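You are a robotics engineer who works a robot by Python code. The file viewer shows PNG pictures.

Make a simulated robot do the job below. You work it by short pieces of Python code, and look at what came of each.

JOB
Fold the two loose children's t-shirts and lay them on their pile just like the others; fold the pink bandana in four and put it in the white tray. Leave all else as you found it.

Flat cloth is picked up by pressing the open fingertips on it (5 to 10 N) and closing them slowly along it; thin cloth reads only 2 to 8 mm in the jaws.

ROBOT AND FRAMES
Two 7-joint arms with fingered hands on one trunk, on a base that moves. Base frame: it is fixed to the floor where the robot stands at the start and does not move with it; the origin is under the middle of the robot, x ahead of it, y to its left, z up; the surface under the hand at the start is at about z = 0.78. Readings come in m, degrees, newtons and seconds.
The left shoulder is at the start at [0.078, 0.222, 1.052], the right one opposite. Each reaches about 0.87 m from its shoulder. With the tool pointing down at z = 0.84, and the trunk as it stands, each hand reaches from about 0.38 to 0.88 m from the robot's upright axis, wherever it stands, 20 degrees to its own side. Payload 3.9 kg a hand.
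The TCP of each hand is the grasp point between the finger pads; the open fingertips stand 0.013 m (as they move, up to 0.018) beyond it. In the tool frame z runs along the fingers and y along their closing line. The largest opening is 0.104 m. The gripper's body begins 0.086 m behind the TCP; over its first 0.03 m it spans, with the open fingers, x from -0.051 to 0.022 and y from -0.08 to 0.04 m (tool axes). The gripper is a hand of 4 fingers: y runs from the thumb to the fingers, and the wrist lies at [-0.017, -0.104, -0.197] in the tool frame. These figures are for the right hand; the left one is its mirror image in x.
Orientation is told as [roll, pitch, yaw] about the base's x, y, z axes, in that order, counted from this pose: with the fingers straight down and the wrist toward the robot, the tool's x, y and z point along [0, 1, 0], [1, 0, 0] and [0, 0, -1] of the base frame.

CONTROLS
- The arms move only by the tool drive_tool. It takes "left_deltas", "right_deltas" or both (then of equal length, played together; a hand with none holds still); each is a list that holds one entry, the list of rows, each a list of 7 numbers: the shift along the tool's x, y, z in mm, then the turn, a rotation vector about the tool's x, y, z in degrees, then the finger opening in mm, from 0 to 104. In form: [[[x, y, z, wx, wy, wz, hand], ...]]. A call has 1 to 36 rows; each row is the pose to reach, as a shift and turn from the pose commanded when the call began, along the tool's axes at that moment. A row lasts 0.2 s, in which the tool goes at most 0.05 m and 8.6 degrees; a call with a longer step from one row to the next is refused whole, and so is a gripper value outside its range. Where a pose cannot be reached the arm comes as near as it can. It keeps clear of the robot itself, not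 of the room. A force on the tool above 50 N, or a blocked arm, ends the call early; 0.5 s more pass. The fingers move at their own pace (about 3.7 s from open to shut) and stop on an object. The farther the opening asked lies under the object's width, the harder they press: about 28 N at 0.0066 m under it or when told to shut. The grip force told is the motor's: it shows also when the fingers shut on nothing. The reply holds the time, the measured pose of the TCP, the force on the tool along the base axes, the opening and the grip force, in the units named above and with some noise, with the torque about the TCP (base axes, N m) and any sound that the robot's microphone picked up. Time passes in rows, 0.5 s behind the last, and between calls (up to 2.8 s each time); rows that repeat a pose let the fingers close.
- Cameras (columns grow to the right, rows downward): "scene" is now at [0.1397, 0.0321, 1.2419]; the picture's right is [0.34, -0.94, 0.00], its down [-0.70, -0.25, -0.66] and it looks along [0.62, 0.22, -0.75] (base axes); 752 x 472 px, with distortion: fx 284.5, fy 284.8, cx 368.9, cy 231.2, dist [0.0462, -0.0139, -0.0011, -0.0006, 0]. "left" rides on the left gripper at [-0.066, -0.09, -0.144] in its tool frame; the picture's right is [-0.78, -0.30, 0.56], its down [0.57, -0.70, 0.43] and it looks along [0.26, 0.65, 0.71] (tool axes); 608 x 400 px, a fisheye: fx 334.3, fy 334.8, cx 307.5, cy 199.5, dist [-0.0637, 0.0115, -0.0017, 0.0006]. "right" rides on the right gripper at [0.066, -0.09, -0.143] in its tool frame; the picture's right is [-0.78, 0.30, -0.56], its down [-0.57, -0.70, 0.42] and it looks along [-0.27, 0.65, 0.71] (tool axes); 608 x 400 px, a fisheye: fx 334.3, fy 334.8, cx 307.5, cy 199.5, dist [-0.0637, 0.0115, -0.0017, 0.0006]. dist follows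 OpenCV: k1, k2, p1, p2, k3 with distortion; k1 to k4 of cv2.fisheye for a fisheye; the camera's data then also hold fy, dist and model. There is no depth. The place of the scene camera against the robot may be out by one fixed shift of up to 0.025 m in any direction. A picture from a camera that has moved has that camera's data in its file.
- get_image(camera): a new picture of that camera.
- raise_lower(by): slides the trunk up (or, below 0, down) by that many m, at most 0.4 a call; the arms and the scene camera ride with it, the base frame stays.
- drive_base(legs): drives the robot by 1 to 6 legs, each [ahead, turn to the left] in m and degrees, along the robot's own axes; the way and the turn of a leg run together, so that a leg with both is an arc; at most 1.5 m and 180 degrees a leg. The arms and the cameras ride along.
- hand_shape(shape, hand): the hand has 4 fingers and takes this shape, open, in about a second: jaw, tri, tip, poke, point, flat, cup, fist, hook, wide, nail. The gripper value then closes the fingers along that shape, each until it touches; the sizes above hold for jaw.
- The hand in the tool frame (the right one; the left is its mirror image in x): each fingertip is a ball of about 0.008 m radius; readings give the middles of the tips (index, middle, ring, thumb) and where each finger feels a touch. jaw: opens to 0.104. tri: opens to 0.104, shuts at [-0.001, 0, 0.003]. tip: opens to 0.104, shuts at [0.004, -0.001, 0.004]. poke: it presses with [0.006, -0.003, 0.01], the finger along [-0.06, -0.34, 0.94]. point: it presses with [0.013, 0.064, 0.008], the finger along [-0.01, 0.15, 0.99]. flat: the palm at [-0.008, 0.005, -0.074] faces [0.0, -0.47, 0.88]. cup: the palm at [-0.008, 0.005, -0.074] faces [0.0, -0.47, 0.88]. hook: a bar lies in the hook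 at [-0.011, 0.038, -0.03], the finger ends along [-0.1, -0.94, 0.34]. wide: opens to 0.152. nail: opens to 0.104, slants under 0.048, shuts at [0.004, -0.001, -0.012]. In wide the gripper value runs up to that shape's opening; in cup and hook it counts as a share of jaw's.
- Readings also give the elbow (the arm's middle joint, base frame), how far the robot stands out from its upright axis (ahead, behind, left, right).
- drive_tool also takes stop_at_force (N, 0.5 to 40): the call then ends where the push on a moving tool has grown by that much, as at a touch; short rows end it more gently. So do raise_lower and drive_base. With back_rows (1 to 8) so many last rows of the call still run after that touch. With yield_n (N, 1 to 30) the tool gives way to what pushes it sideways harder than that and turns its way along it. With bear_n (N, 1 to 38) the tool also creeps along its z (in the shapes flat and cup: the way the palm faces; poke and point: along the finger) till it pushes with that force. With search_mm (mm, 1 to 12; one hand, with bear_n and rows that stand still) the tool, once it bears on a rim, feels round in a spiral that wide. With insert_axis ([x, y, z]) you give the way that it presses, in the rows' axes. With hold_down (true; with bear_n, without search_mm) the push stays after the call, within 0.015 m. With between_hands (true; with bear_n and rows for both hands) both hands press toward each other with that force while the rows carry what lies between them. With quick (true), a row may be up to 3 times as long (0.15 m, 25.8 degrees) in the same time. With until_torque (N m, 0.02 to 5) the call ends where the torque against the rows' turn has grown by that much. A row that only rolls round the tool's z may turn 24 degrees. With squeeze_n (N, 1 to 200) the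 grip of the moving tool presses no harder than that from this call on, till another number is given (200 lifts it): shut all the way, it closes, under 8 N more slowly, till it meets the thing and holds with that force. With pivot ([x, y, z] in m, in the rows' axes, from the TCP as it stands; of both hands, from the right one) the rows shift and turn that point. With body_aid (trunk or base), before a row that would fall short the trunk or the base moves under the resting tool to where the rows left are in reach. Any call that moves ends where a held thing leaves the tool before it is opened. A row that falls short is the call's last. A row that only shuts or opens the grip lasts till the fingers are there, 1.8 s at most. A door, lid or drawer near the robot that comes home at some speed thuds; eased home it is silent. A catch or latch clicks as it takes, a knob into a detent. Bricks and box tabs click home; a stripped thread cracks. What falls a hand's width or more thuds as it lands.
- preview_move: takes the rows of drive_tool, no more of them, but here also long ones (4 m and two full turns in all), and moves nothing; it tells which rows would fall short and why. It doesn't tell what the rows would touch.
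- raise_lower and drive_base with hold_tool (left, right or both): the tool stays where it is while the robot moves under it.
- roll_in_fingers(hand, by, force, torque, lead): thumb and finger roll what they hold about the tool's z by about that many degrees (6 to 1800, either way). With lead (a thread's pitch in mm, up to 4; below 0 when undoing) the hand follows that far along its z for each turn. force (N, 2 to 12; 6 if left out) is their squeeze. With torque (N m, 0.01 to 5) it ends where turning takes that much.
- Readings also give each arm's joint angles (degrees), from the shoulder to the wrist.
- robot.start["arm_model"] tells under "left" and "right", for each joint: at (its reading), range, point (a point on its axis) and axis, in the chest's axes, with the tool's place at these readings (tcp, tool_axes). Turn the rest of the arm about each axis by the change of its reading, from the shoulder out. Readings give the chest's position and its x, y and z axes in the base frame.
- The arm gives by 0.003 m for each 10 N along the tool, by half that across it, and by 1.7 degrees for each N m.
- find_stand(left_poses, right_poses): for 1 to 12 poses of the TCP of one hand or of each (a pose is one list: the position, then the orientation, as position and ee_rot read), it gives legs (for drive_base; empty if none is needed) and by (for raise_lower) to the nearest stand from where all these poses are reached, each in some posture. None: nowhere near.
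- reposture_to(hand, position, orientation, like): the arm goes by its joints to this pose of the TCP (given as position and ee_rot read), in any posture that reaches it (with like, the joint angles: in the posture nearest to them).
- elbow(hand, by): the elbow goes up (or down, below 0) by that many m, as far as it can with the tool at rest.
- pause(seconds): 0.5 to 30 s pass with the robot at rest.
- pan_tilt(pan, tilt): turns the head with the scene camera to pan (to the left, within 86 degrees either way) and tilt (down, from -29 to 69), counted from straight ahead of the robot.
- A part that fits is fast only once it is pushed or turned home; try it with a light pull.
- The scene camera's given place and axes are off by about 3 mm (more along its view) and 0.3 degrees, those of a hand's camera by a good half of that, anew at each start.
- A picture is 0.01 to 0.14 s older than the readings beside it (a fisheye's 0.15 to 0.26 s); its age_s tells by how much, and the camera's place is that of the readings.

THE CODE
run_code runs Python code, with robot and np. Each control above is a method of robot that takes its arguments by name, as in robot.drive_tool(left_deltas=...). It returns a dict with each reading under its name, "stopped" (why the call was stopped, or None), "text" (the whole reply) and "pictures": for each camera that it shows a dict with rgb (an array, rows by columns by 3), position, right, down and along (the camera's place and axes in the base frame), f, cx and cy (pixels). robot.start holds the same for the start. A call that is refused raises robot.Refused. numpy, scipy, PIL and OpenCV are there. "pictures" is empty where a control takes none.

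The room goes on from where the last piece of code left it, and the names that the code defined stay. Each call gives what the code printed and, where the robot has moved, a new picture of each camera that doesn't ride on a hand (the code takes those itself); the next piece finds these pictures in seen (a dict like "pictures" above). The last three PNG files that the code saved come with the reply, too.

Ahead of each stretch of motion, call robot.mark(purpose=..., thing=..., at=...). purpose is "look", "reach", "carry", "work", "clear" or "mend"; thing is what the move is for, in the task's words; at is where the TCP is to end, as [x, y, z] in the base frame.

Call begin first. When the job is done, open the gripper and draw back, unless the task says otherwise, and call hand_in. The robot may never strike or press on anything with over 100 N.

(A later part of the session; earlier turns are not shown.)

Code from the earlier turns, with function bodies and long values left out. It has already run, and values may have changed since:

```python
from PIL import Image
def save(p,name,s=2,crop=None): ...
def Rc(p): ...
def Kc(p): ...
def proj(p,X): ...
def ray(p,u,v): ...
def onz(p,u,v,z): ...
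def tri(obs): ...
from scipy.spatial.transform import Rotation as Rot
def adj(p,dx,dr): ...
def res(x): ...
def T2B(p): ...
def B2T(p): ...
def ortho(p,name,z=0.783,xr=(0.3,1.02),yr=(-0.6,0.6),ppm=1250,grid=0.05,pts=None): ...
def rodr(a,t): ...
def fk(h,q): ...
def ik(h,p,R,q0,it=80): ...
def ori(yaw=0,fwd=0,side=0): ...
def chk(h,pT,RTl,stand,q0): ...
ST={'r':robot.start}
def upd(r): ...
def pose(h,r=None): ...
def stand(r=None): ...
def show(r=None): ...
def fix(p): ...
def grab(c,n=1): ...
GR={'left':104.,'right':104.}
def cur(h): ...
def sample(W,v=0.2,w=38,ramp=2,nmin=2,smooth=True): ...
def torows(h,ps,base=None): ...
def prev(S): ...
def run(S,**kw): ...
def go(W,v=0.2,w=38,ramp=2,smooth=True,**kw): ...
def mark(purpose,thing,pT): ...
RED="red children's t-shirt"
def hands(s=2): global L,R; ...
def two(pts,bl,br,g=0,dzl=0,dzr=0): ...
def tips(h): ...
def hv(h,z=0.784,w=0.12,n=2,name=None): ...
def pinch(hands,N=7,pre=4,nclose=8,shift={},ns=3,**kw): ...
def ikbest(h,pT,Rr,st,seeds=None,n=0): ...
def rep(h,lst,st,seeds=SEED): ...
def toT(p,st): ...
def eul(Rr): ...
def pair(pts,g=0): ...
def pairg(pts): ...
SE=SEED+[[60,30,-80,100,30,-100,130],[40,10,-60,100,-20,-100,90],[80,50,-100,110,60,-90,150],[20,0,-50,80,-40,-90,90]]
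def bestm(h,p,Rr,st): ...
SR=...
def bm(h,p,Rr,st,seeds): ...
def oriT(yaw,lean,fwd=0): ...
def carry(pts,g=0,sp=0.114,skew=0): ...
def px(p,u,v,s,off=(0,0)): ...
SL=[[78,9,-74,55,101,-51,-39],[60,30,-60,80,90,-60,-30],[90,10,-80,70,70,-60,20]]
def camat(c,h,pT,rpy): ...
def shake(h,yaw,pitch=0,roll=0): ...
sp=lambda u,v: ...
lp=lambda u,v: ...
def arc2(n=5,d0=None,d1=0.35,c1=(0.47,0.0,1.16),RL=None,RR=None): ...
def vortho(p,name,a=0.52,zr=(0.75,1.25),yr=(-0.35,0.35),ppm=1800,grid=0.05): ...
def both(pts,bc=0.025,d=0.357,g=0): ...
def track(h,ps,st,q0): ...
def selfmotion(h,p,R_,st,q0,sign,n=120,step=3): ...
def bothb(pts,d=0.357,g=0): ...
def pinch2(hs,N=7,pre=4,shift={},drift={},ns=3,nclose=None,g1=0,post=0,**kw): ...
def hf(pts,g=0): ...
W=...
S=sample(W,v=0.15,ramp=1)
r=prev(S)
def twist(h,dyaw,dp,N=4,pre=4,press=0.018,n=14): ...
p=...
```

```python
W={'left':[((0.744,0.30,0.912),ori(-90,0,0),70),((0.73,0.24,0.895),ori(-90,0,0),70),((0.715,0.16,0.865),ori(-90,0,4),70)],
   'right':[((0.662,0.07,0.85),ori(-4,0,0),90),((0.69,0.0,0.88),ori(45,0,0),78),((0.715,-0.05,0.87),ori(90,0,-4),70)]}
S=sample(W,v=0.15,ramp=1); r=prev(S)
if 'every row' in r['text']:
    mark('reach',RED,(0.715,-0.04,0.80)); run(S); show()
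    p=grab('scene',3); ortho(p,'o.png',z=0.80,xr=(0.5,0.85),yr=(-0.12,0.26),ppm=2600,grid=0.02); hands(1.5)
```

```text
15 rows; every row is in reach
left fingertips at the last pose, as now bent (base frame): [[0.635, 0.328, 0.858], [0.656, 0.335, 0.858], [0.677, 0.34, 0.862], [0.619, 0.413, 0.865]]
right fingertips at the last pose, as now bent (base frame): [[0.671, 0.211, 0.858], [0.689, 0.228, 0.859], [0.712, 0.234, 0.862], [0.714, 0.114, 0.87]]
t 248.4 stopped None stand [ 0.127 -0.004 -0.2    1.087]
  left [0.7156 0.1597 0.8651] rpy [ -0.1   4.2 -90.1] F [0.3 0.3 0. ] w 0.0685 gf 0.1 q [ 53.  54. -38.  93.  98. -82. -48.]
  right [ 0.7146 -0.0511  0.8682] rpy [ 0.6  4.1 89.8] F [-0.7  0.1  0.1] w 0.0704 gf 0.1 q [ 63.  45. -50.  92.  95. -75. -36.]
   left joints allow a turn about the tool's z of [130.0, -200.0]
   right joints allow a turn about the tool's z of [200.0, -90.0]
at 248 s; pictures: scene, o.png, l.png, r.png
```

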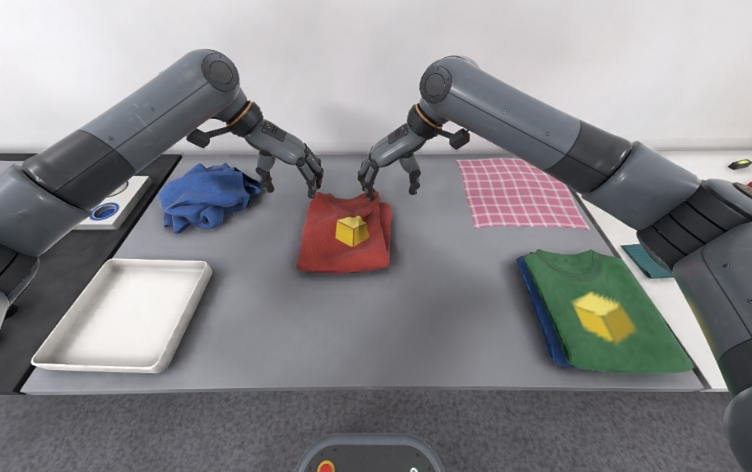

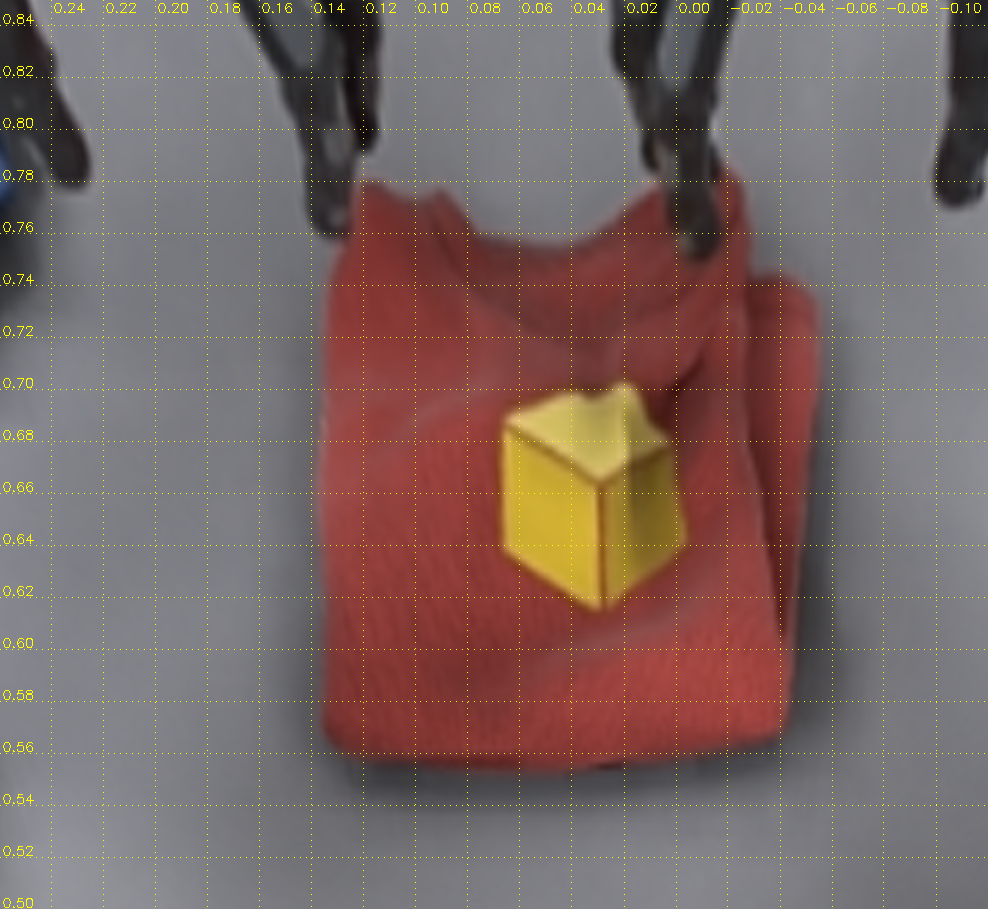

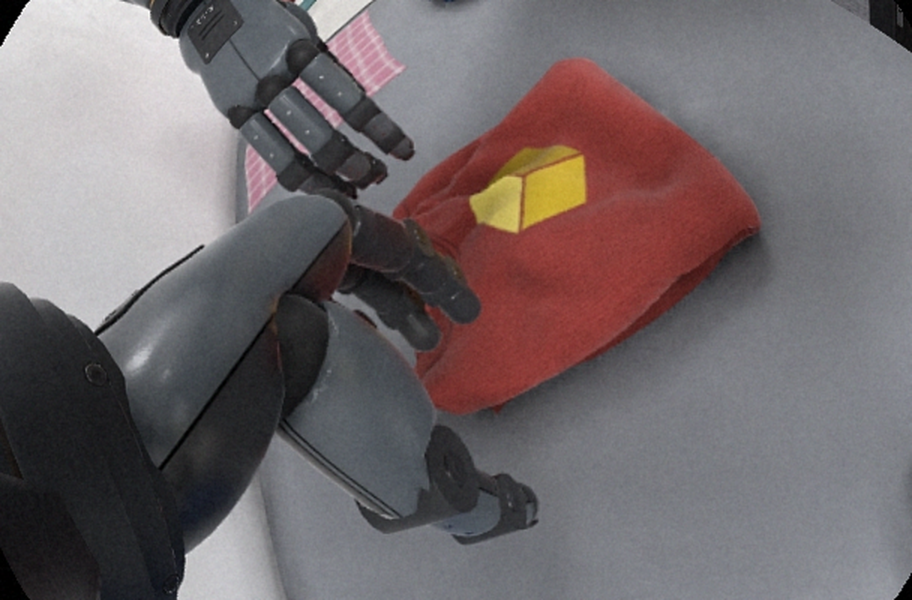

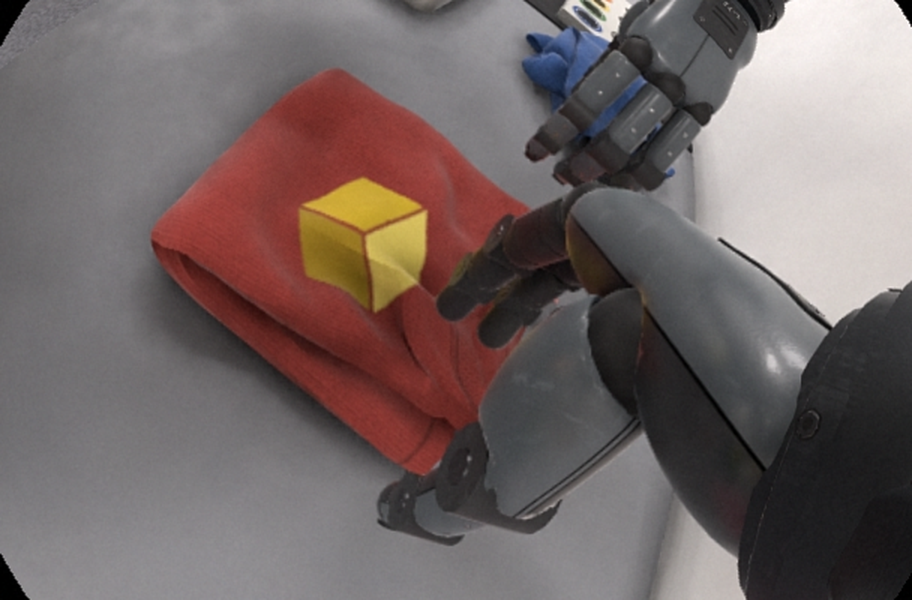

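```python
ortho(p,'o.png',z=0.813,xr=(0.34,0.68),yr=(-0.53,-0.24),ppm=2600,grid=0.02)
print(np.round(ST['r']['right_fingertips'],3).tolist(),np.round(ST['r']['left_fingertips'],3).tolist())
st=stand()
for a_,hd in [(0.127,-25),(0.127,-35),(0.127,-45),(0.05,-25),(0.05,-35),(0.0,-25),(0.0,-35)]:
    s2=(a_,st[1],hd,st[3]); out=[]
    for a,z,f in [(0.43,1.0,25),(0.49,0.90,15),(0.555,0.835,0)]:
        out.append((bm('left',(a,-0.327,z),ori(-90,f,0),s2,SE+SL+SR),bm('right',(a,-0.442,z),ori(90,f,0),s2,SE+SL+SR)))
    print(a_,hd); [print('   ',o) for o in out]
```

```text
[[0.012, 0.041, 0.004], [-0.011, 0.043, 0.004], [-0.032, 0.043, -0.0], [0.0, -0.044, 0.003]] [[-0.011, 0.042, 0.004], [0.011, 0.042, 0.004], [0.033, 0.042, 0.0], [0.0, -0.044, 0.003]]
0.127 -25
    ((20, [79, 21, -61, 124, 45, -94, 35]), (25, [15, 82, 12, 119, 128, -86, -82]))
    ((27, [53, 18, -55, 117, 34, -87, 18]), (36, [48, 83, -40, 108, 127, -76, -87]))
    ((40, [48, 21, -48, 104, 49, -75, 6]), (34, [74, 63, -73, 80, 130, -81, -88]))
0.127 -35
    ((13, [72, 29, -57, 131, 43, -101, 37]), (31, [47, 78, -22, 113, 129, -82, -85]))
    ((18, [46, 27, -50, 126, 32, -90, 21]), (38, [66, 68, -56, 99, 125, -77, -88]))
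    ((31, [36, 25, -37, 113, 44, -81, 6]), (31, [82, 44, -79, 65, 132, -84, -93]))
0.127 -45
    ((6, [64, 36, -50, 138, 41, -108, 38]), (34, [67, 67, -42, 106, 128, -81, -88]))
    ((13, [29, 20, -36, 131, 19, -102, 9]), (37, [79, 53, -66, 88, 127, -77, -92]))
    ((22, [26, 34, -29, 122, 44, -82, 9]), (22, [85, 20, -72, 42, 123, -93, -98]))
0.05 -25
    ((25, [76, 28, -58, 119, 47, -87, 25]), (36, [46, 83, -23, 108, 128, -79, -85]))
    ((34, [55, 23, -51, 110, 41, -80, 10]), (38, [65, 71, -55, 92, 125, -77, -88]))
    ((52, [61, 30, -56, 92, 67, -62, 1]), (27, [80, 43, -76, 50, 130, -88, -95]))
0.05 -35
    ((17, [63, 31, -48, 127, 41, -98, 23]), (36, [66, 70, -42, 101, 126, -79, -86]))
    ((25, [47, 33, -44, 119, 39, -84, 12]), (37, [77, 54, -64, 80, 126, -78, -91]))
    ((42, [44, 34, -38, 102, 57, -73, 0]), None)
0.0 -25
    ((29, [71, 27, -53, 114, 46, -86, 16]), (37, [61, 77, -39, 99, 127, -78, -86]))
    ((41, [59, 27, -51, 103, 48, -74, 5]), (37, [72, 62, -61, 79, 125, -78, -91]))
    ((60, [87, 37, -87, 83, 99, -39, -6]), None)
0.0 -35
    ((21, [60, 34, -44, 122, 42, -94, 15]), (36, [75, 62, -51, 90, 126, -79, -88]))
    ((31, [47, 34, -41, 113, 43, -80, 6]), (35, [83, 43, -68, 63, 127, -80, -96]))
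    ((50, [53, 42, -46, 94, 69, -64, -3]), None)
at 248 s; pictures: o.png
```

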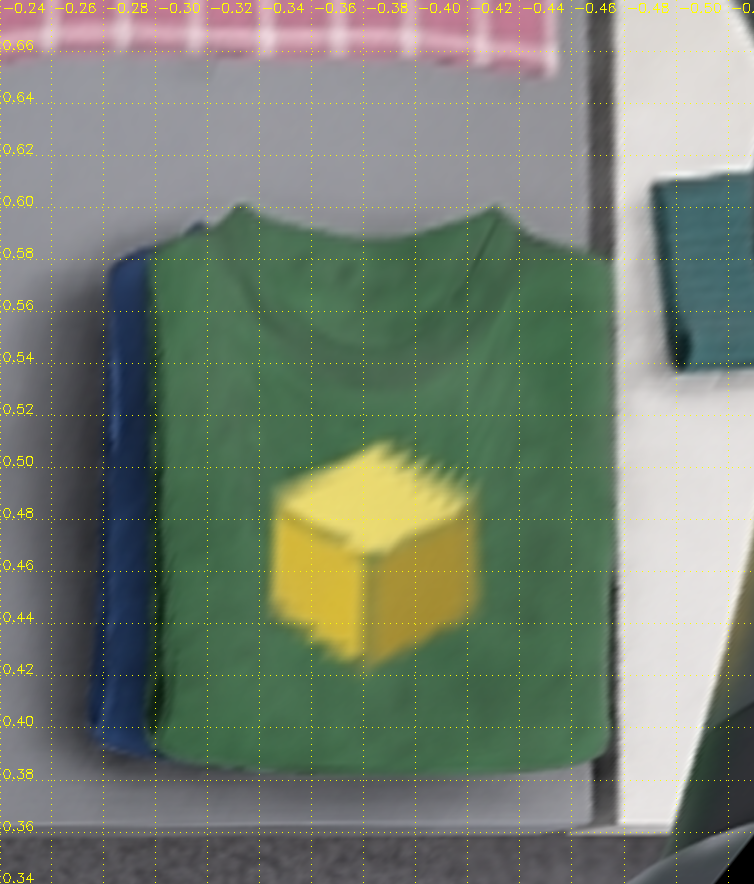

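```python
W={'left':[((0.718,0.122,0.845),ori(-90,0,-6),52),((0.718,0.122,0.823),ori(-90,0,-6),50)],'right':[((0.720,-0.037,0.85),ori(90,0,6),54),((0.720,-0.037,0.829),ori(90,0,6),52)]}
S=sample(W,v=0.12,ramp=1); r=prev(S)
if 'every row' in r['text']:
    run(S); hv('left',z=0.80,w=0.08); hv('right',z=0.80,w=0.08); show()
```

```text
5 rows; every row is in reach
left fingertips at the last pose, as now bent (base frame): [[0.649, 0.292, 0.824], [0.67, 0.299, 0.824], [0.691, 0.305, 0.828], [0.633, 0.377, 0.815]]
right fingertips at the last pose, as now bent (base frame): [[0.674, 0.221, 0.829], [0.695, 0.229, 0.829], [0.716, 0.235, 0.833], [0.711, 0.143, 0.821]]
t 249.9 stopped None stand [ 0.127 -0.004 -0.2    1.087]
  left [0.7192 0.1222 0.8227] rpy [  0.1  -5.9 -90. ] F [ 0.2  0.3 -0.6] w 0.0496 gf 0.1 q [ 48.  50. -38.  90. 101. -74. -54.]
  right [ 0.7199 -0.0372  0.828 ] rpy [-0.2 -6.  89.8] F [-0.  -0.1 -0.6] w 0.0509 gf 0.2 q [ 55.  43. -47.  90.  97. -67. -45.]
   left joints allow a turn about the tool's z of [130.0, -200.0]
   right joints allow a turn about the tool's z of [200.0, -130.0]
at 250 s; pictures: scene, lo.png, ro.png
```

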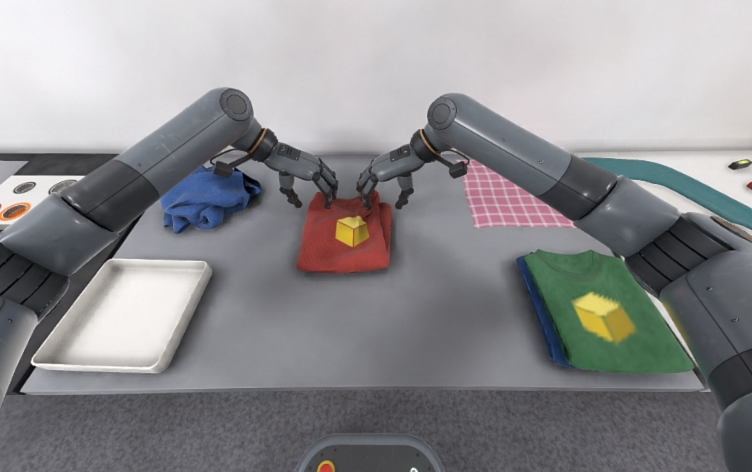

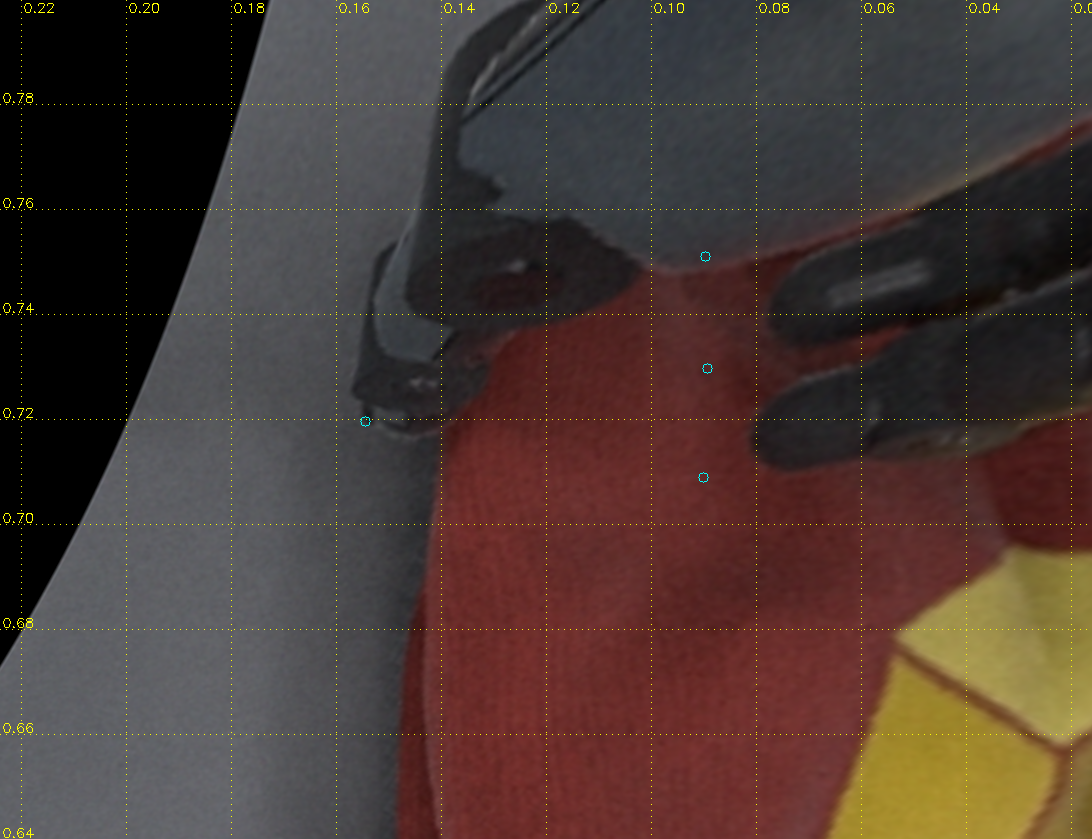

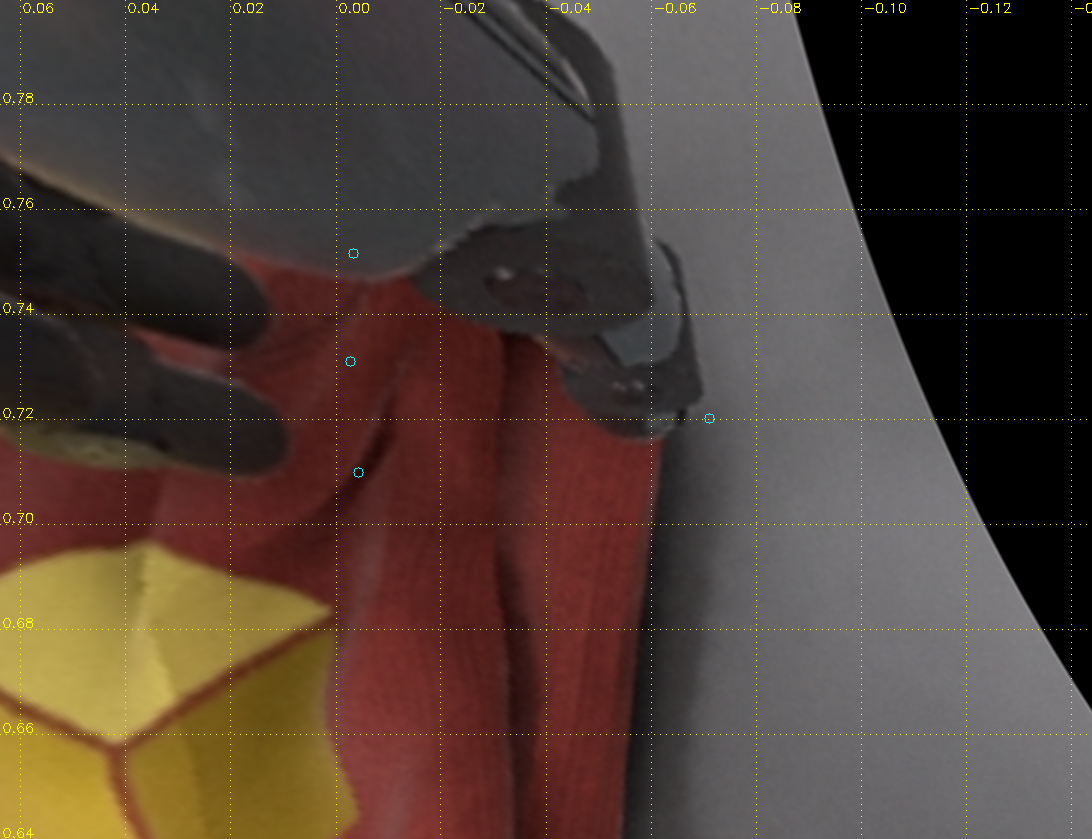

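```python
r=pinch2(['left','right'],N=8,shift={'left':(-0.003,0.002,-0.024),'right':(-0.003,-0.004,-0.024)},drift={'left':(0,-0.02,0),'right':(0,0.02,0)},pre=6,post=1); show()
hands(1.5); p=grab('scene',3); save(p,'s.png',5,crop=(250,140,450,300))
```

```text
t 253.6 stopped None stand [ 0.126 -0.004 -0.2    1.087]
  left [0.7152 0.1033 0.7954] rpy [  0.4  -6.2 -90.1] F [0.5 2.2 7.5] w 0.0118 gf 0.7 q [ 46.  47. -40.  90.  98. -72. -54.]
  right [ 0.7168 -0.0212  0.8022] rpy [-0.6 -6.2 89.8] F [-0.2 -1.9  9.2] w 0.0086 gf 28.3 q [ 54.  40. -49.  88.  94. -65. -45.]
   left joints allow a turn about the tool's z of [130.0, -150.0]
   right joints allow a turn about the tool's z of [200.0, -90.0]
at 255 s; pictures: scene, l.png, r.png, s.png
```

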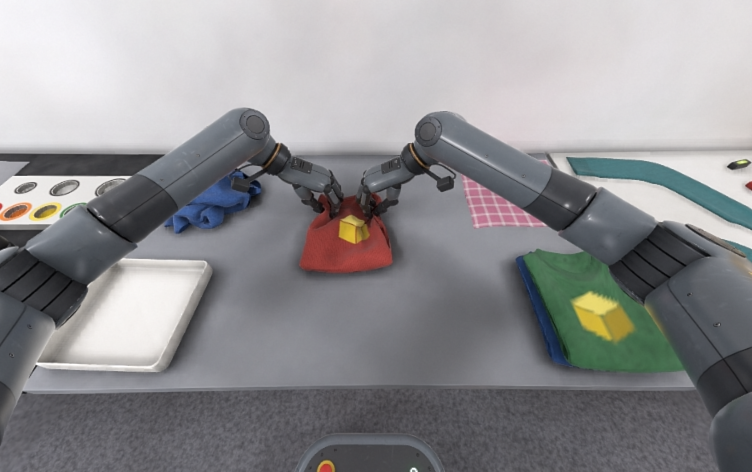

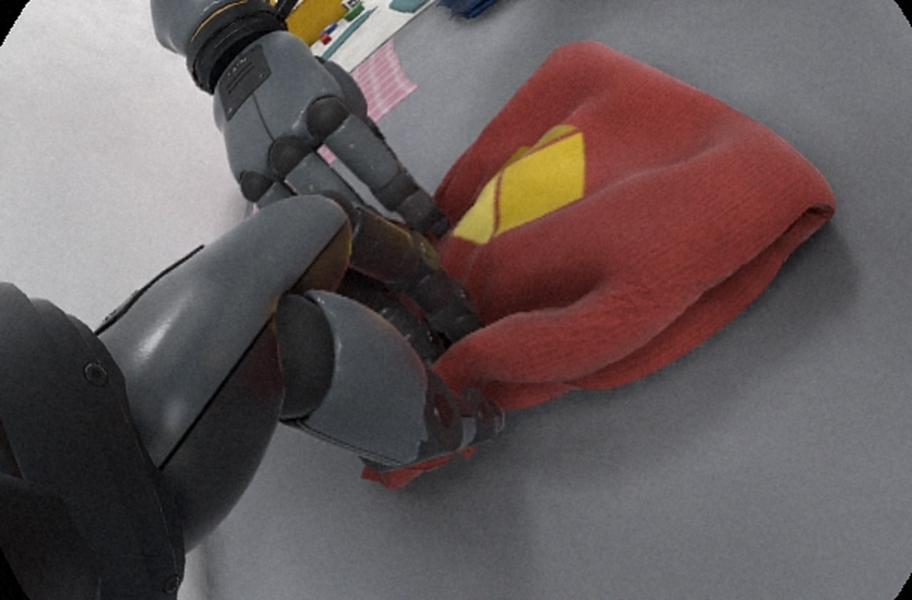

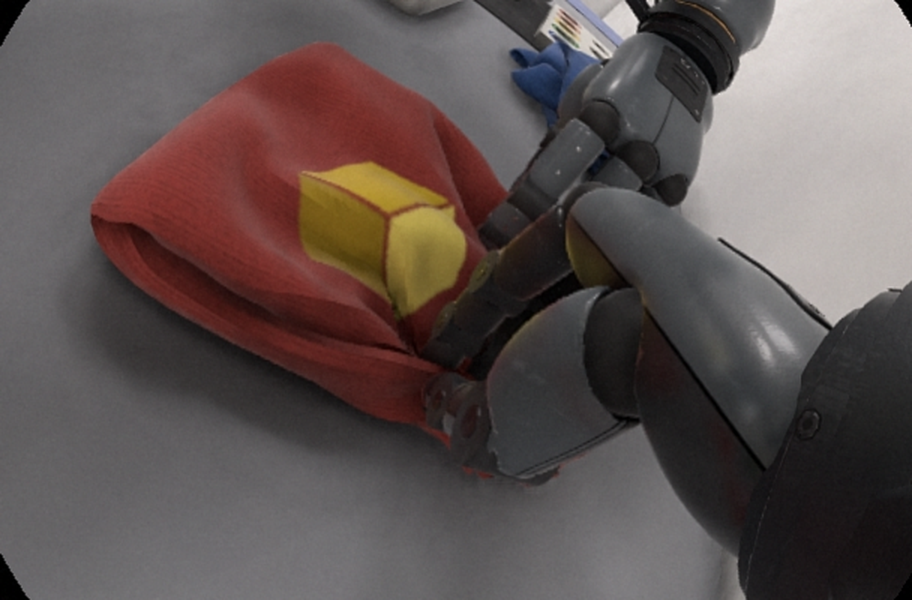

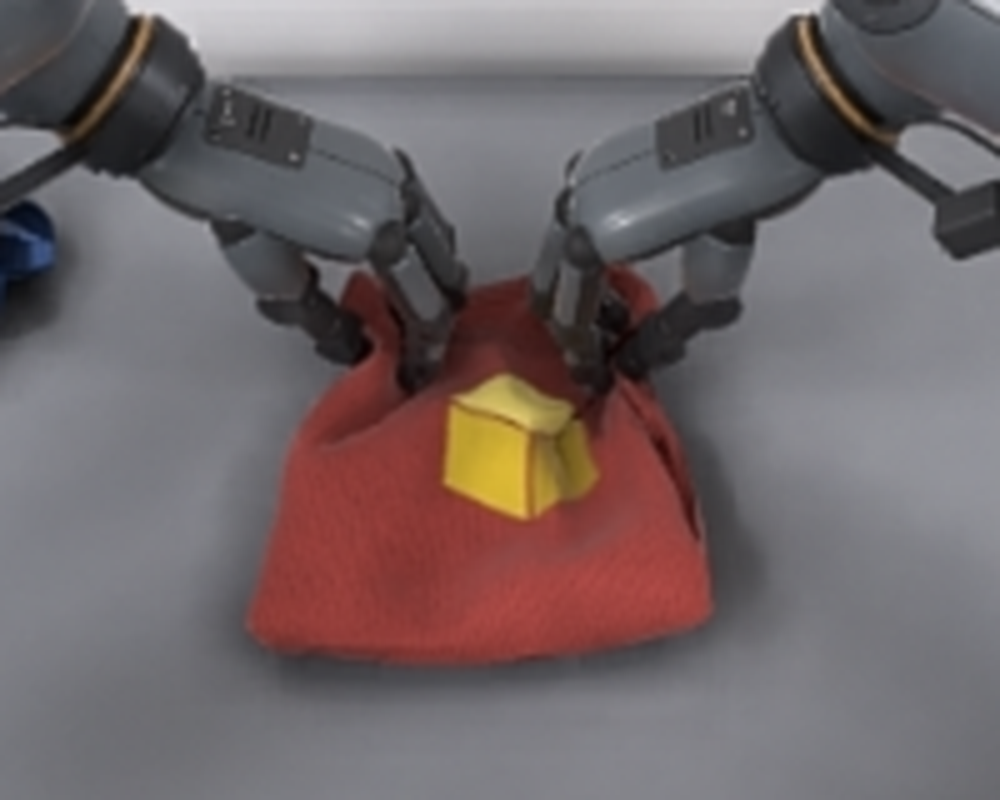

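```python
r=robot.get_image(camera='left'); print([k for k in r.keys()]); print(r['text'][:1200])
```

```text
['stopped', 'text', 'taken', 'pictures']
taken
at 255 s; pictures: none, as the robot has not moved
```

```python
def t1(pts,sp=0.13,g=0,s=6):
    return {'left':[((a,b+sp/2,z-0.003),ori(-90,f,-s),g) for a,b,z,f in pts],'right':[((a+0.001,b-sp/2,z+0.003),ori(90,f,s),g) for a,b,z,f in pts]}
W=t1([(0.715,0.041,0.812,0),(0.70,0.041,0.868,12)],sp=0.131)
S=sample(W,v=0.08,ramp=2); r=prev(S)
if 'every row' in r['text']:
    mark('carry',RED,(0.555,-0.45,0.84)); run(S); show(); hands(1.5); p=grab('scene',3); save(p,'s.png',5,crop=(250,110,450,300))
```

```text
6 rows; every row is in reach
left fingertips at the last pose, as now bent (base frame): [[0.634, 0.292, 0.858], [0.651, 0.303, 0.86], [0.668, 0.311, 0.868], [0.636, 0.314, 0.858]]
right fingertips at the last pose, as now bent (base frame): [[0.665, 0.204, 0.86], [0.683, 0.207, 0.865], [0.702, 0.206, 0.872], [0.674, 0.191, 0.866]]
t 257.1 stopped None stand [ 0.128 -0.004 -0.2    1.087]
  left [0.7005 0.1065 0.8605] rpy [ 11.7  -5.8 -90. ] F [ 0.1 -0.3 -1. ] w 0.0067 gf 27.8 q [ 42.  56. -34. 108.  93. -66. -47.]
  right [ 0.7019 -0.0236  0.8654] rpy [-11.4  -5.5  90.3] F [-0.3 -0.3 -0.8] w 0.0045 gf 27.7 q [ 52.  48. -46. 106.  86. -61. -37.]
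   left joints allow a turn about the tool's z of [150.0, -140.0]
   right joints allow a turn about the tool's z of [130.0, -160.0]
at 257 s; pictures: scene, l.png, r.png, s.png
```

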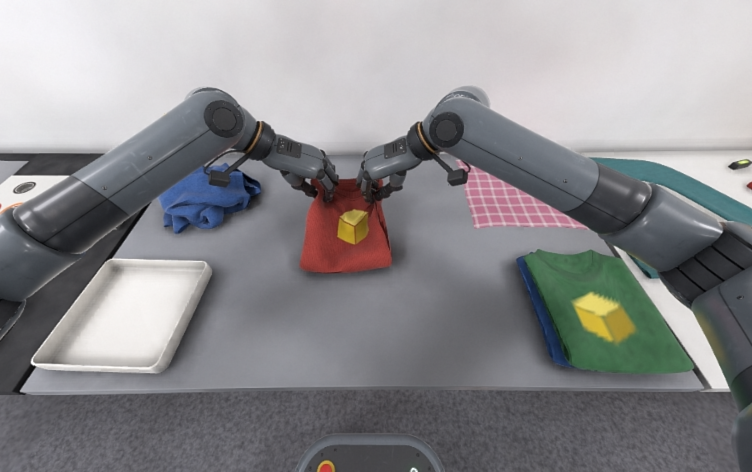

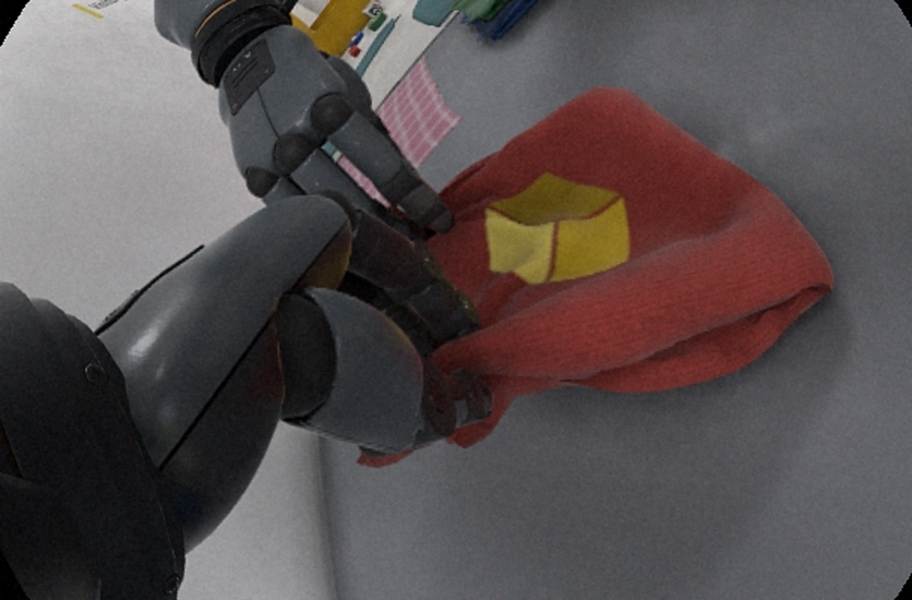

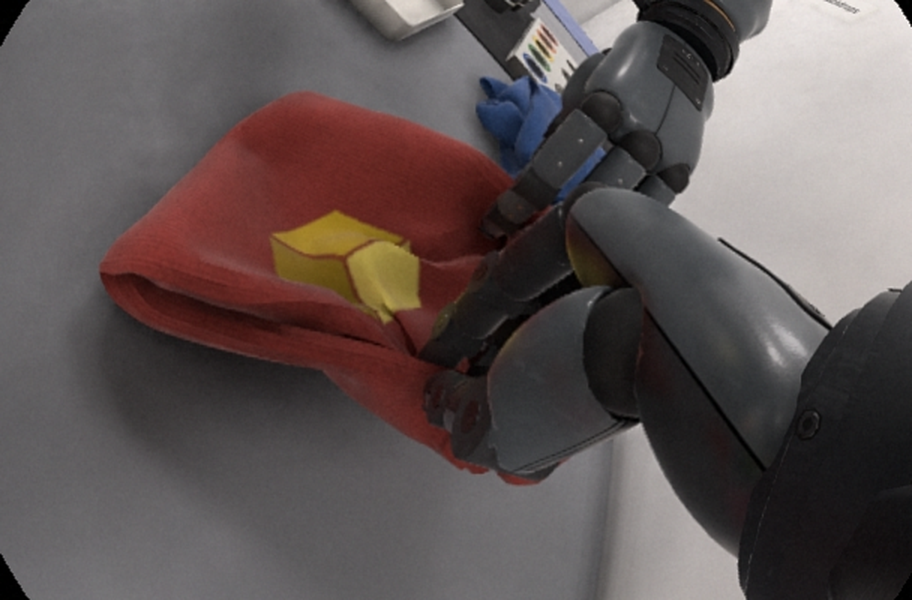

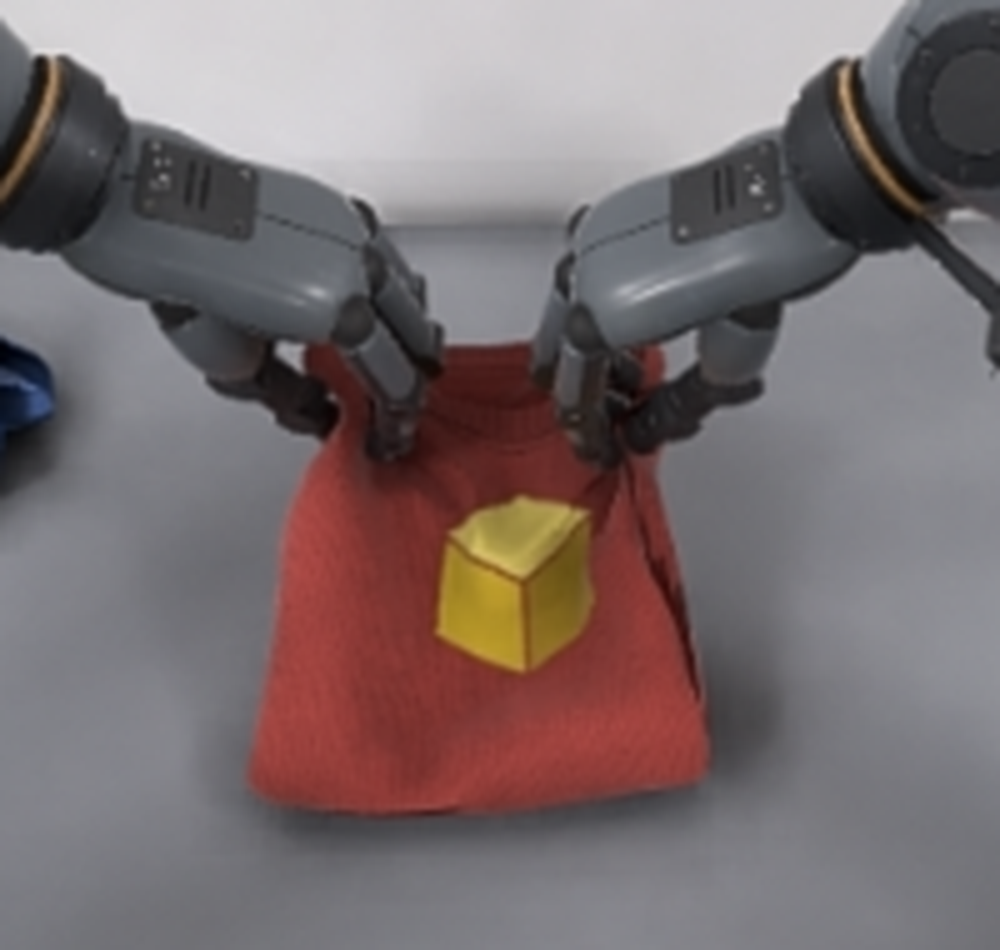

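```python
def pre_rot(W,dh,st=None):
    "poses wanted after the base has turned by dh -> the same relative poses now"
    st=st or stand(); c=np.array([st[0],st[1],0]); Rz=Rot.from_euler('z',-dh,degrees=True).as_matrix()
    return {h:[(c+Rz@(np.array(p_)-c),Rz@R_,g) for p_,R_,g in ws] for h,ws in W.items()}
def cat(*Ws): return {h:sum([W_[h] for W_ in Ws],[]) for h in Ws[0]}
Wa=t1([(0.665,0.04,0.94,22),(0.63,0.02,1.005,28)],sp=0.133)
Wb=pre_rot(t1([(0.445,-0.387,1.025,28)],sp=0.133),-24)
S=sample(cat(Wa,Wb),v=0.13,w=30,ramp=2); r=prev(S)
if 'every row' in r['text']:
    run(S); show(); hands(1.5); p=grab('scene',3); save(p,'s.png',2)
```

```text
18 rows; every row is in reach
left fingertips at the last pose, as now bent (base frame): [[0.581, -0.009, 1.017], [0.592, 0.005, 1.026], [0.601, 0.02, 1.038], [0.573, 0.01, 1.021]]
right fingertips at the last pose, as now bent (base frame): [[0.645, -0.081, 1.02], [0.661, -0.073, 1.029], [0.676, -0.068, 1.041], [0.657, -0.09, 1.026]]
t 261.4 stopped None stand [ 0.127 -0.004 -0.2    1.086]
  left [ 0.5484 -0.165   1.0222] rpy [ 27.9  -6.3 -65.6] F [ 0.2  0.2 -1. ] w 0.0058 gf 28.0 q [ 77.  22. -59. 126.  38. -93.  34.]
  right [ 0.5998 -0.2852  1.0267] rpy [-28.3  -6.1 113.8] F [-0.6 -0.4 -1. ] w 0.0038 gf 27.7 q [ 17.  78.  14. 113. 131. -89. -82.]
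   left joints allow a turn about the tool's z of [150.0, -100.0]
   right joints allow a turn about the tool's z of [90.0, -120.0]
at 262 s; pictures: scene, l.png, r.png, s.png
```

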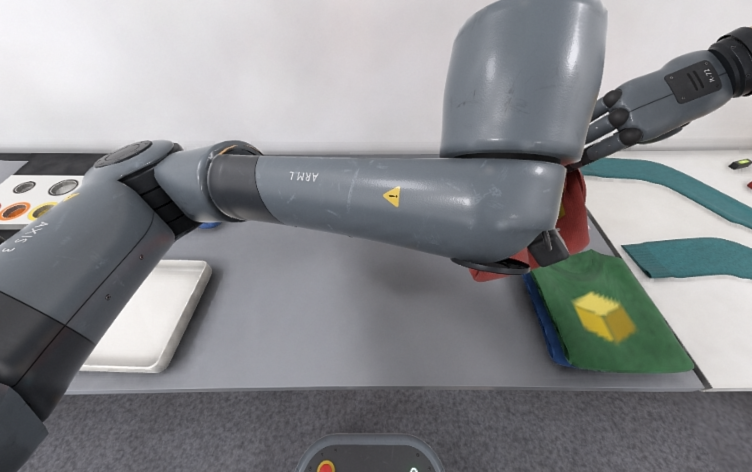

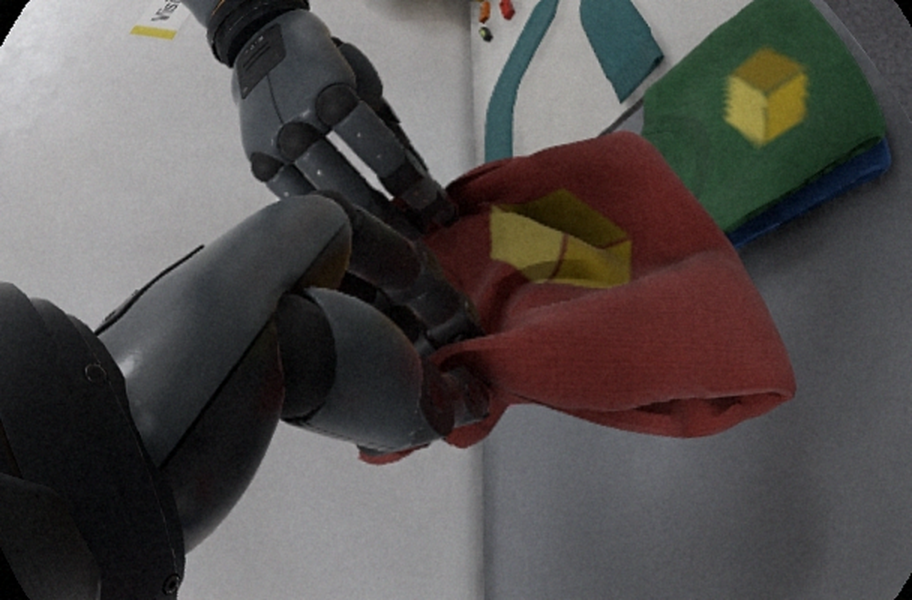

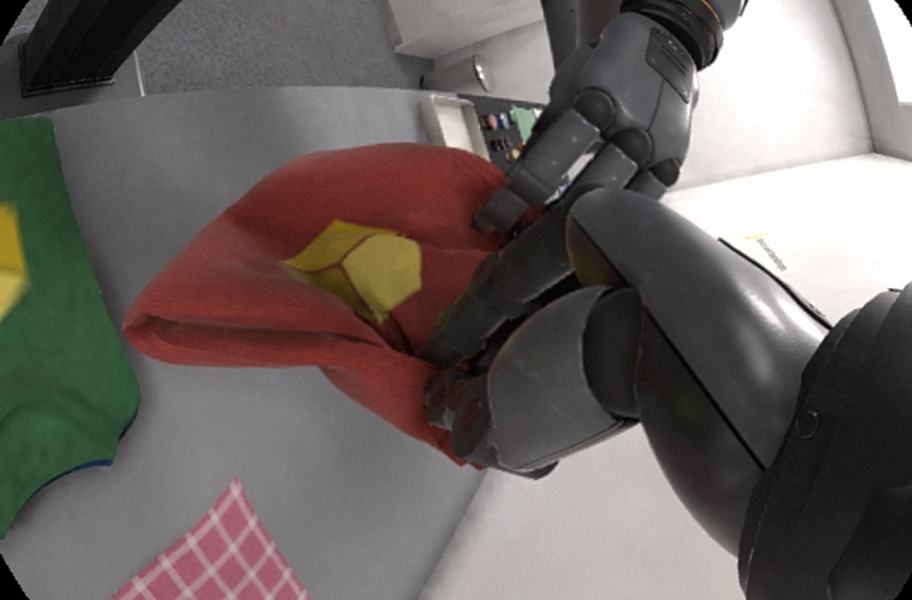

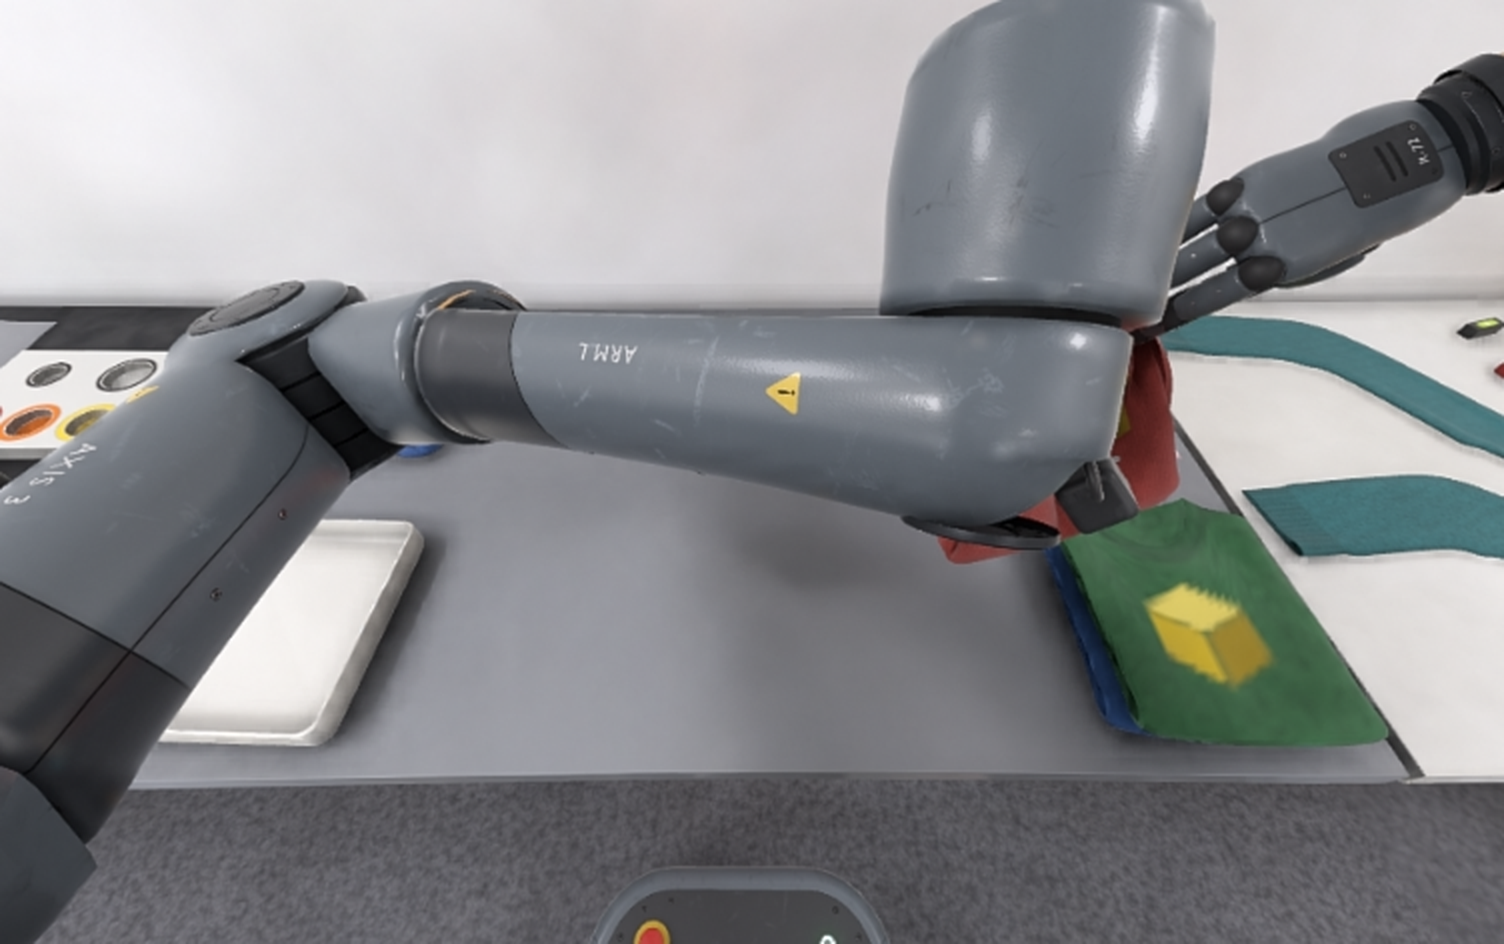

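```python
upd(robot.drive_base(legs=[[0,-24]])); show(); hands(1.5); p=grab('scene',3); save(p,'s.png',2)
```

```text
t 263.7 stopped None stand [  0.128  -0.004 -24.      1.086]
  left [ 0.4465 -0.3216  1.0221] rpy [ 27.9  -6.  -89.6] F [ 0.1 -0.4 -0.6] w 0.0061 gf 28.2 q [ 77.  22. -59. 126.  39. -93.  34.]
  right [ 0.4445 -0.4533  1.0264] rpy [-28.2  -6.1  89.8] F [-0.8  0.5 -1.4] w 0.0035 gf 27.7 q [ 17.  78.  14. 113. 131. -89. -82.]
at 264 s; pictures: scene, l.png, r.png, s.png
```

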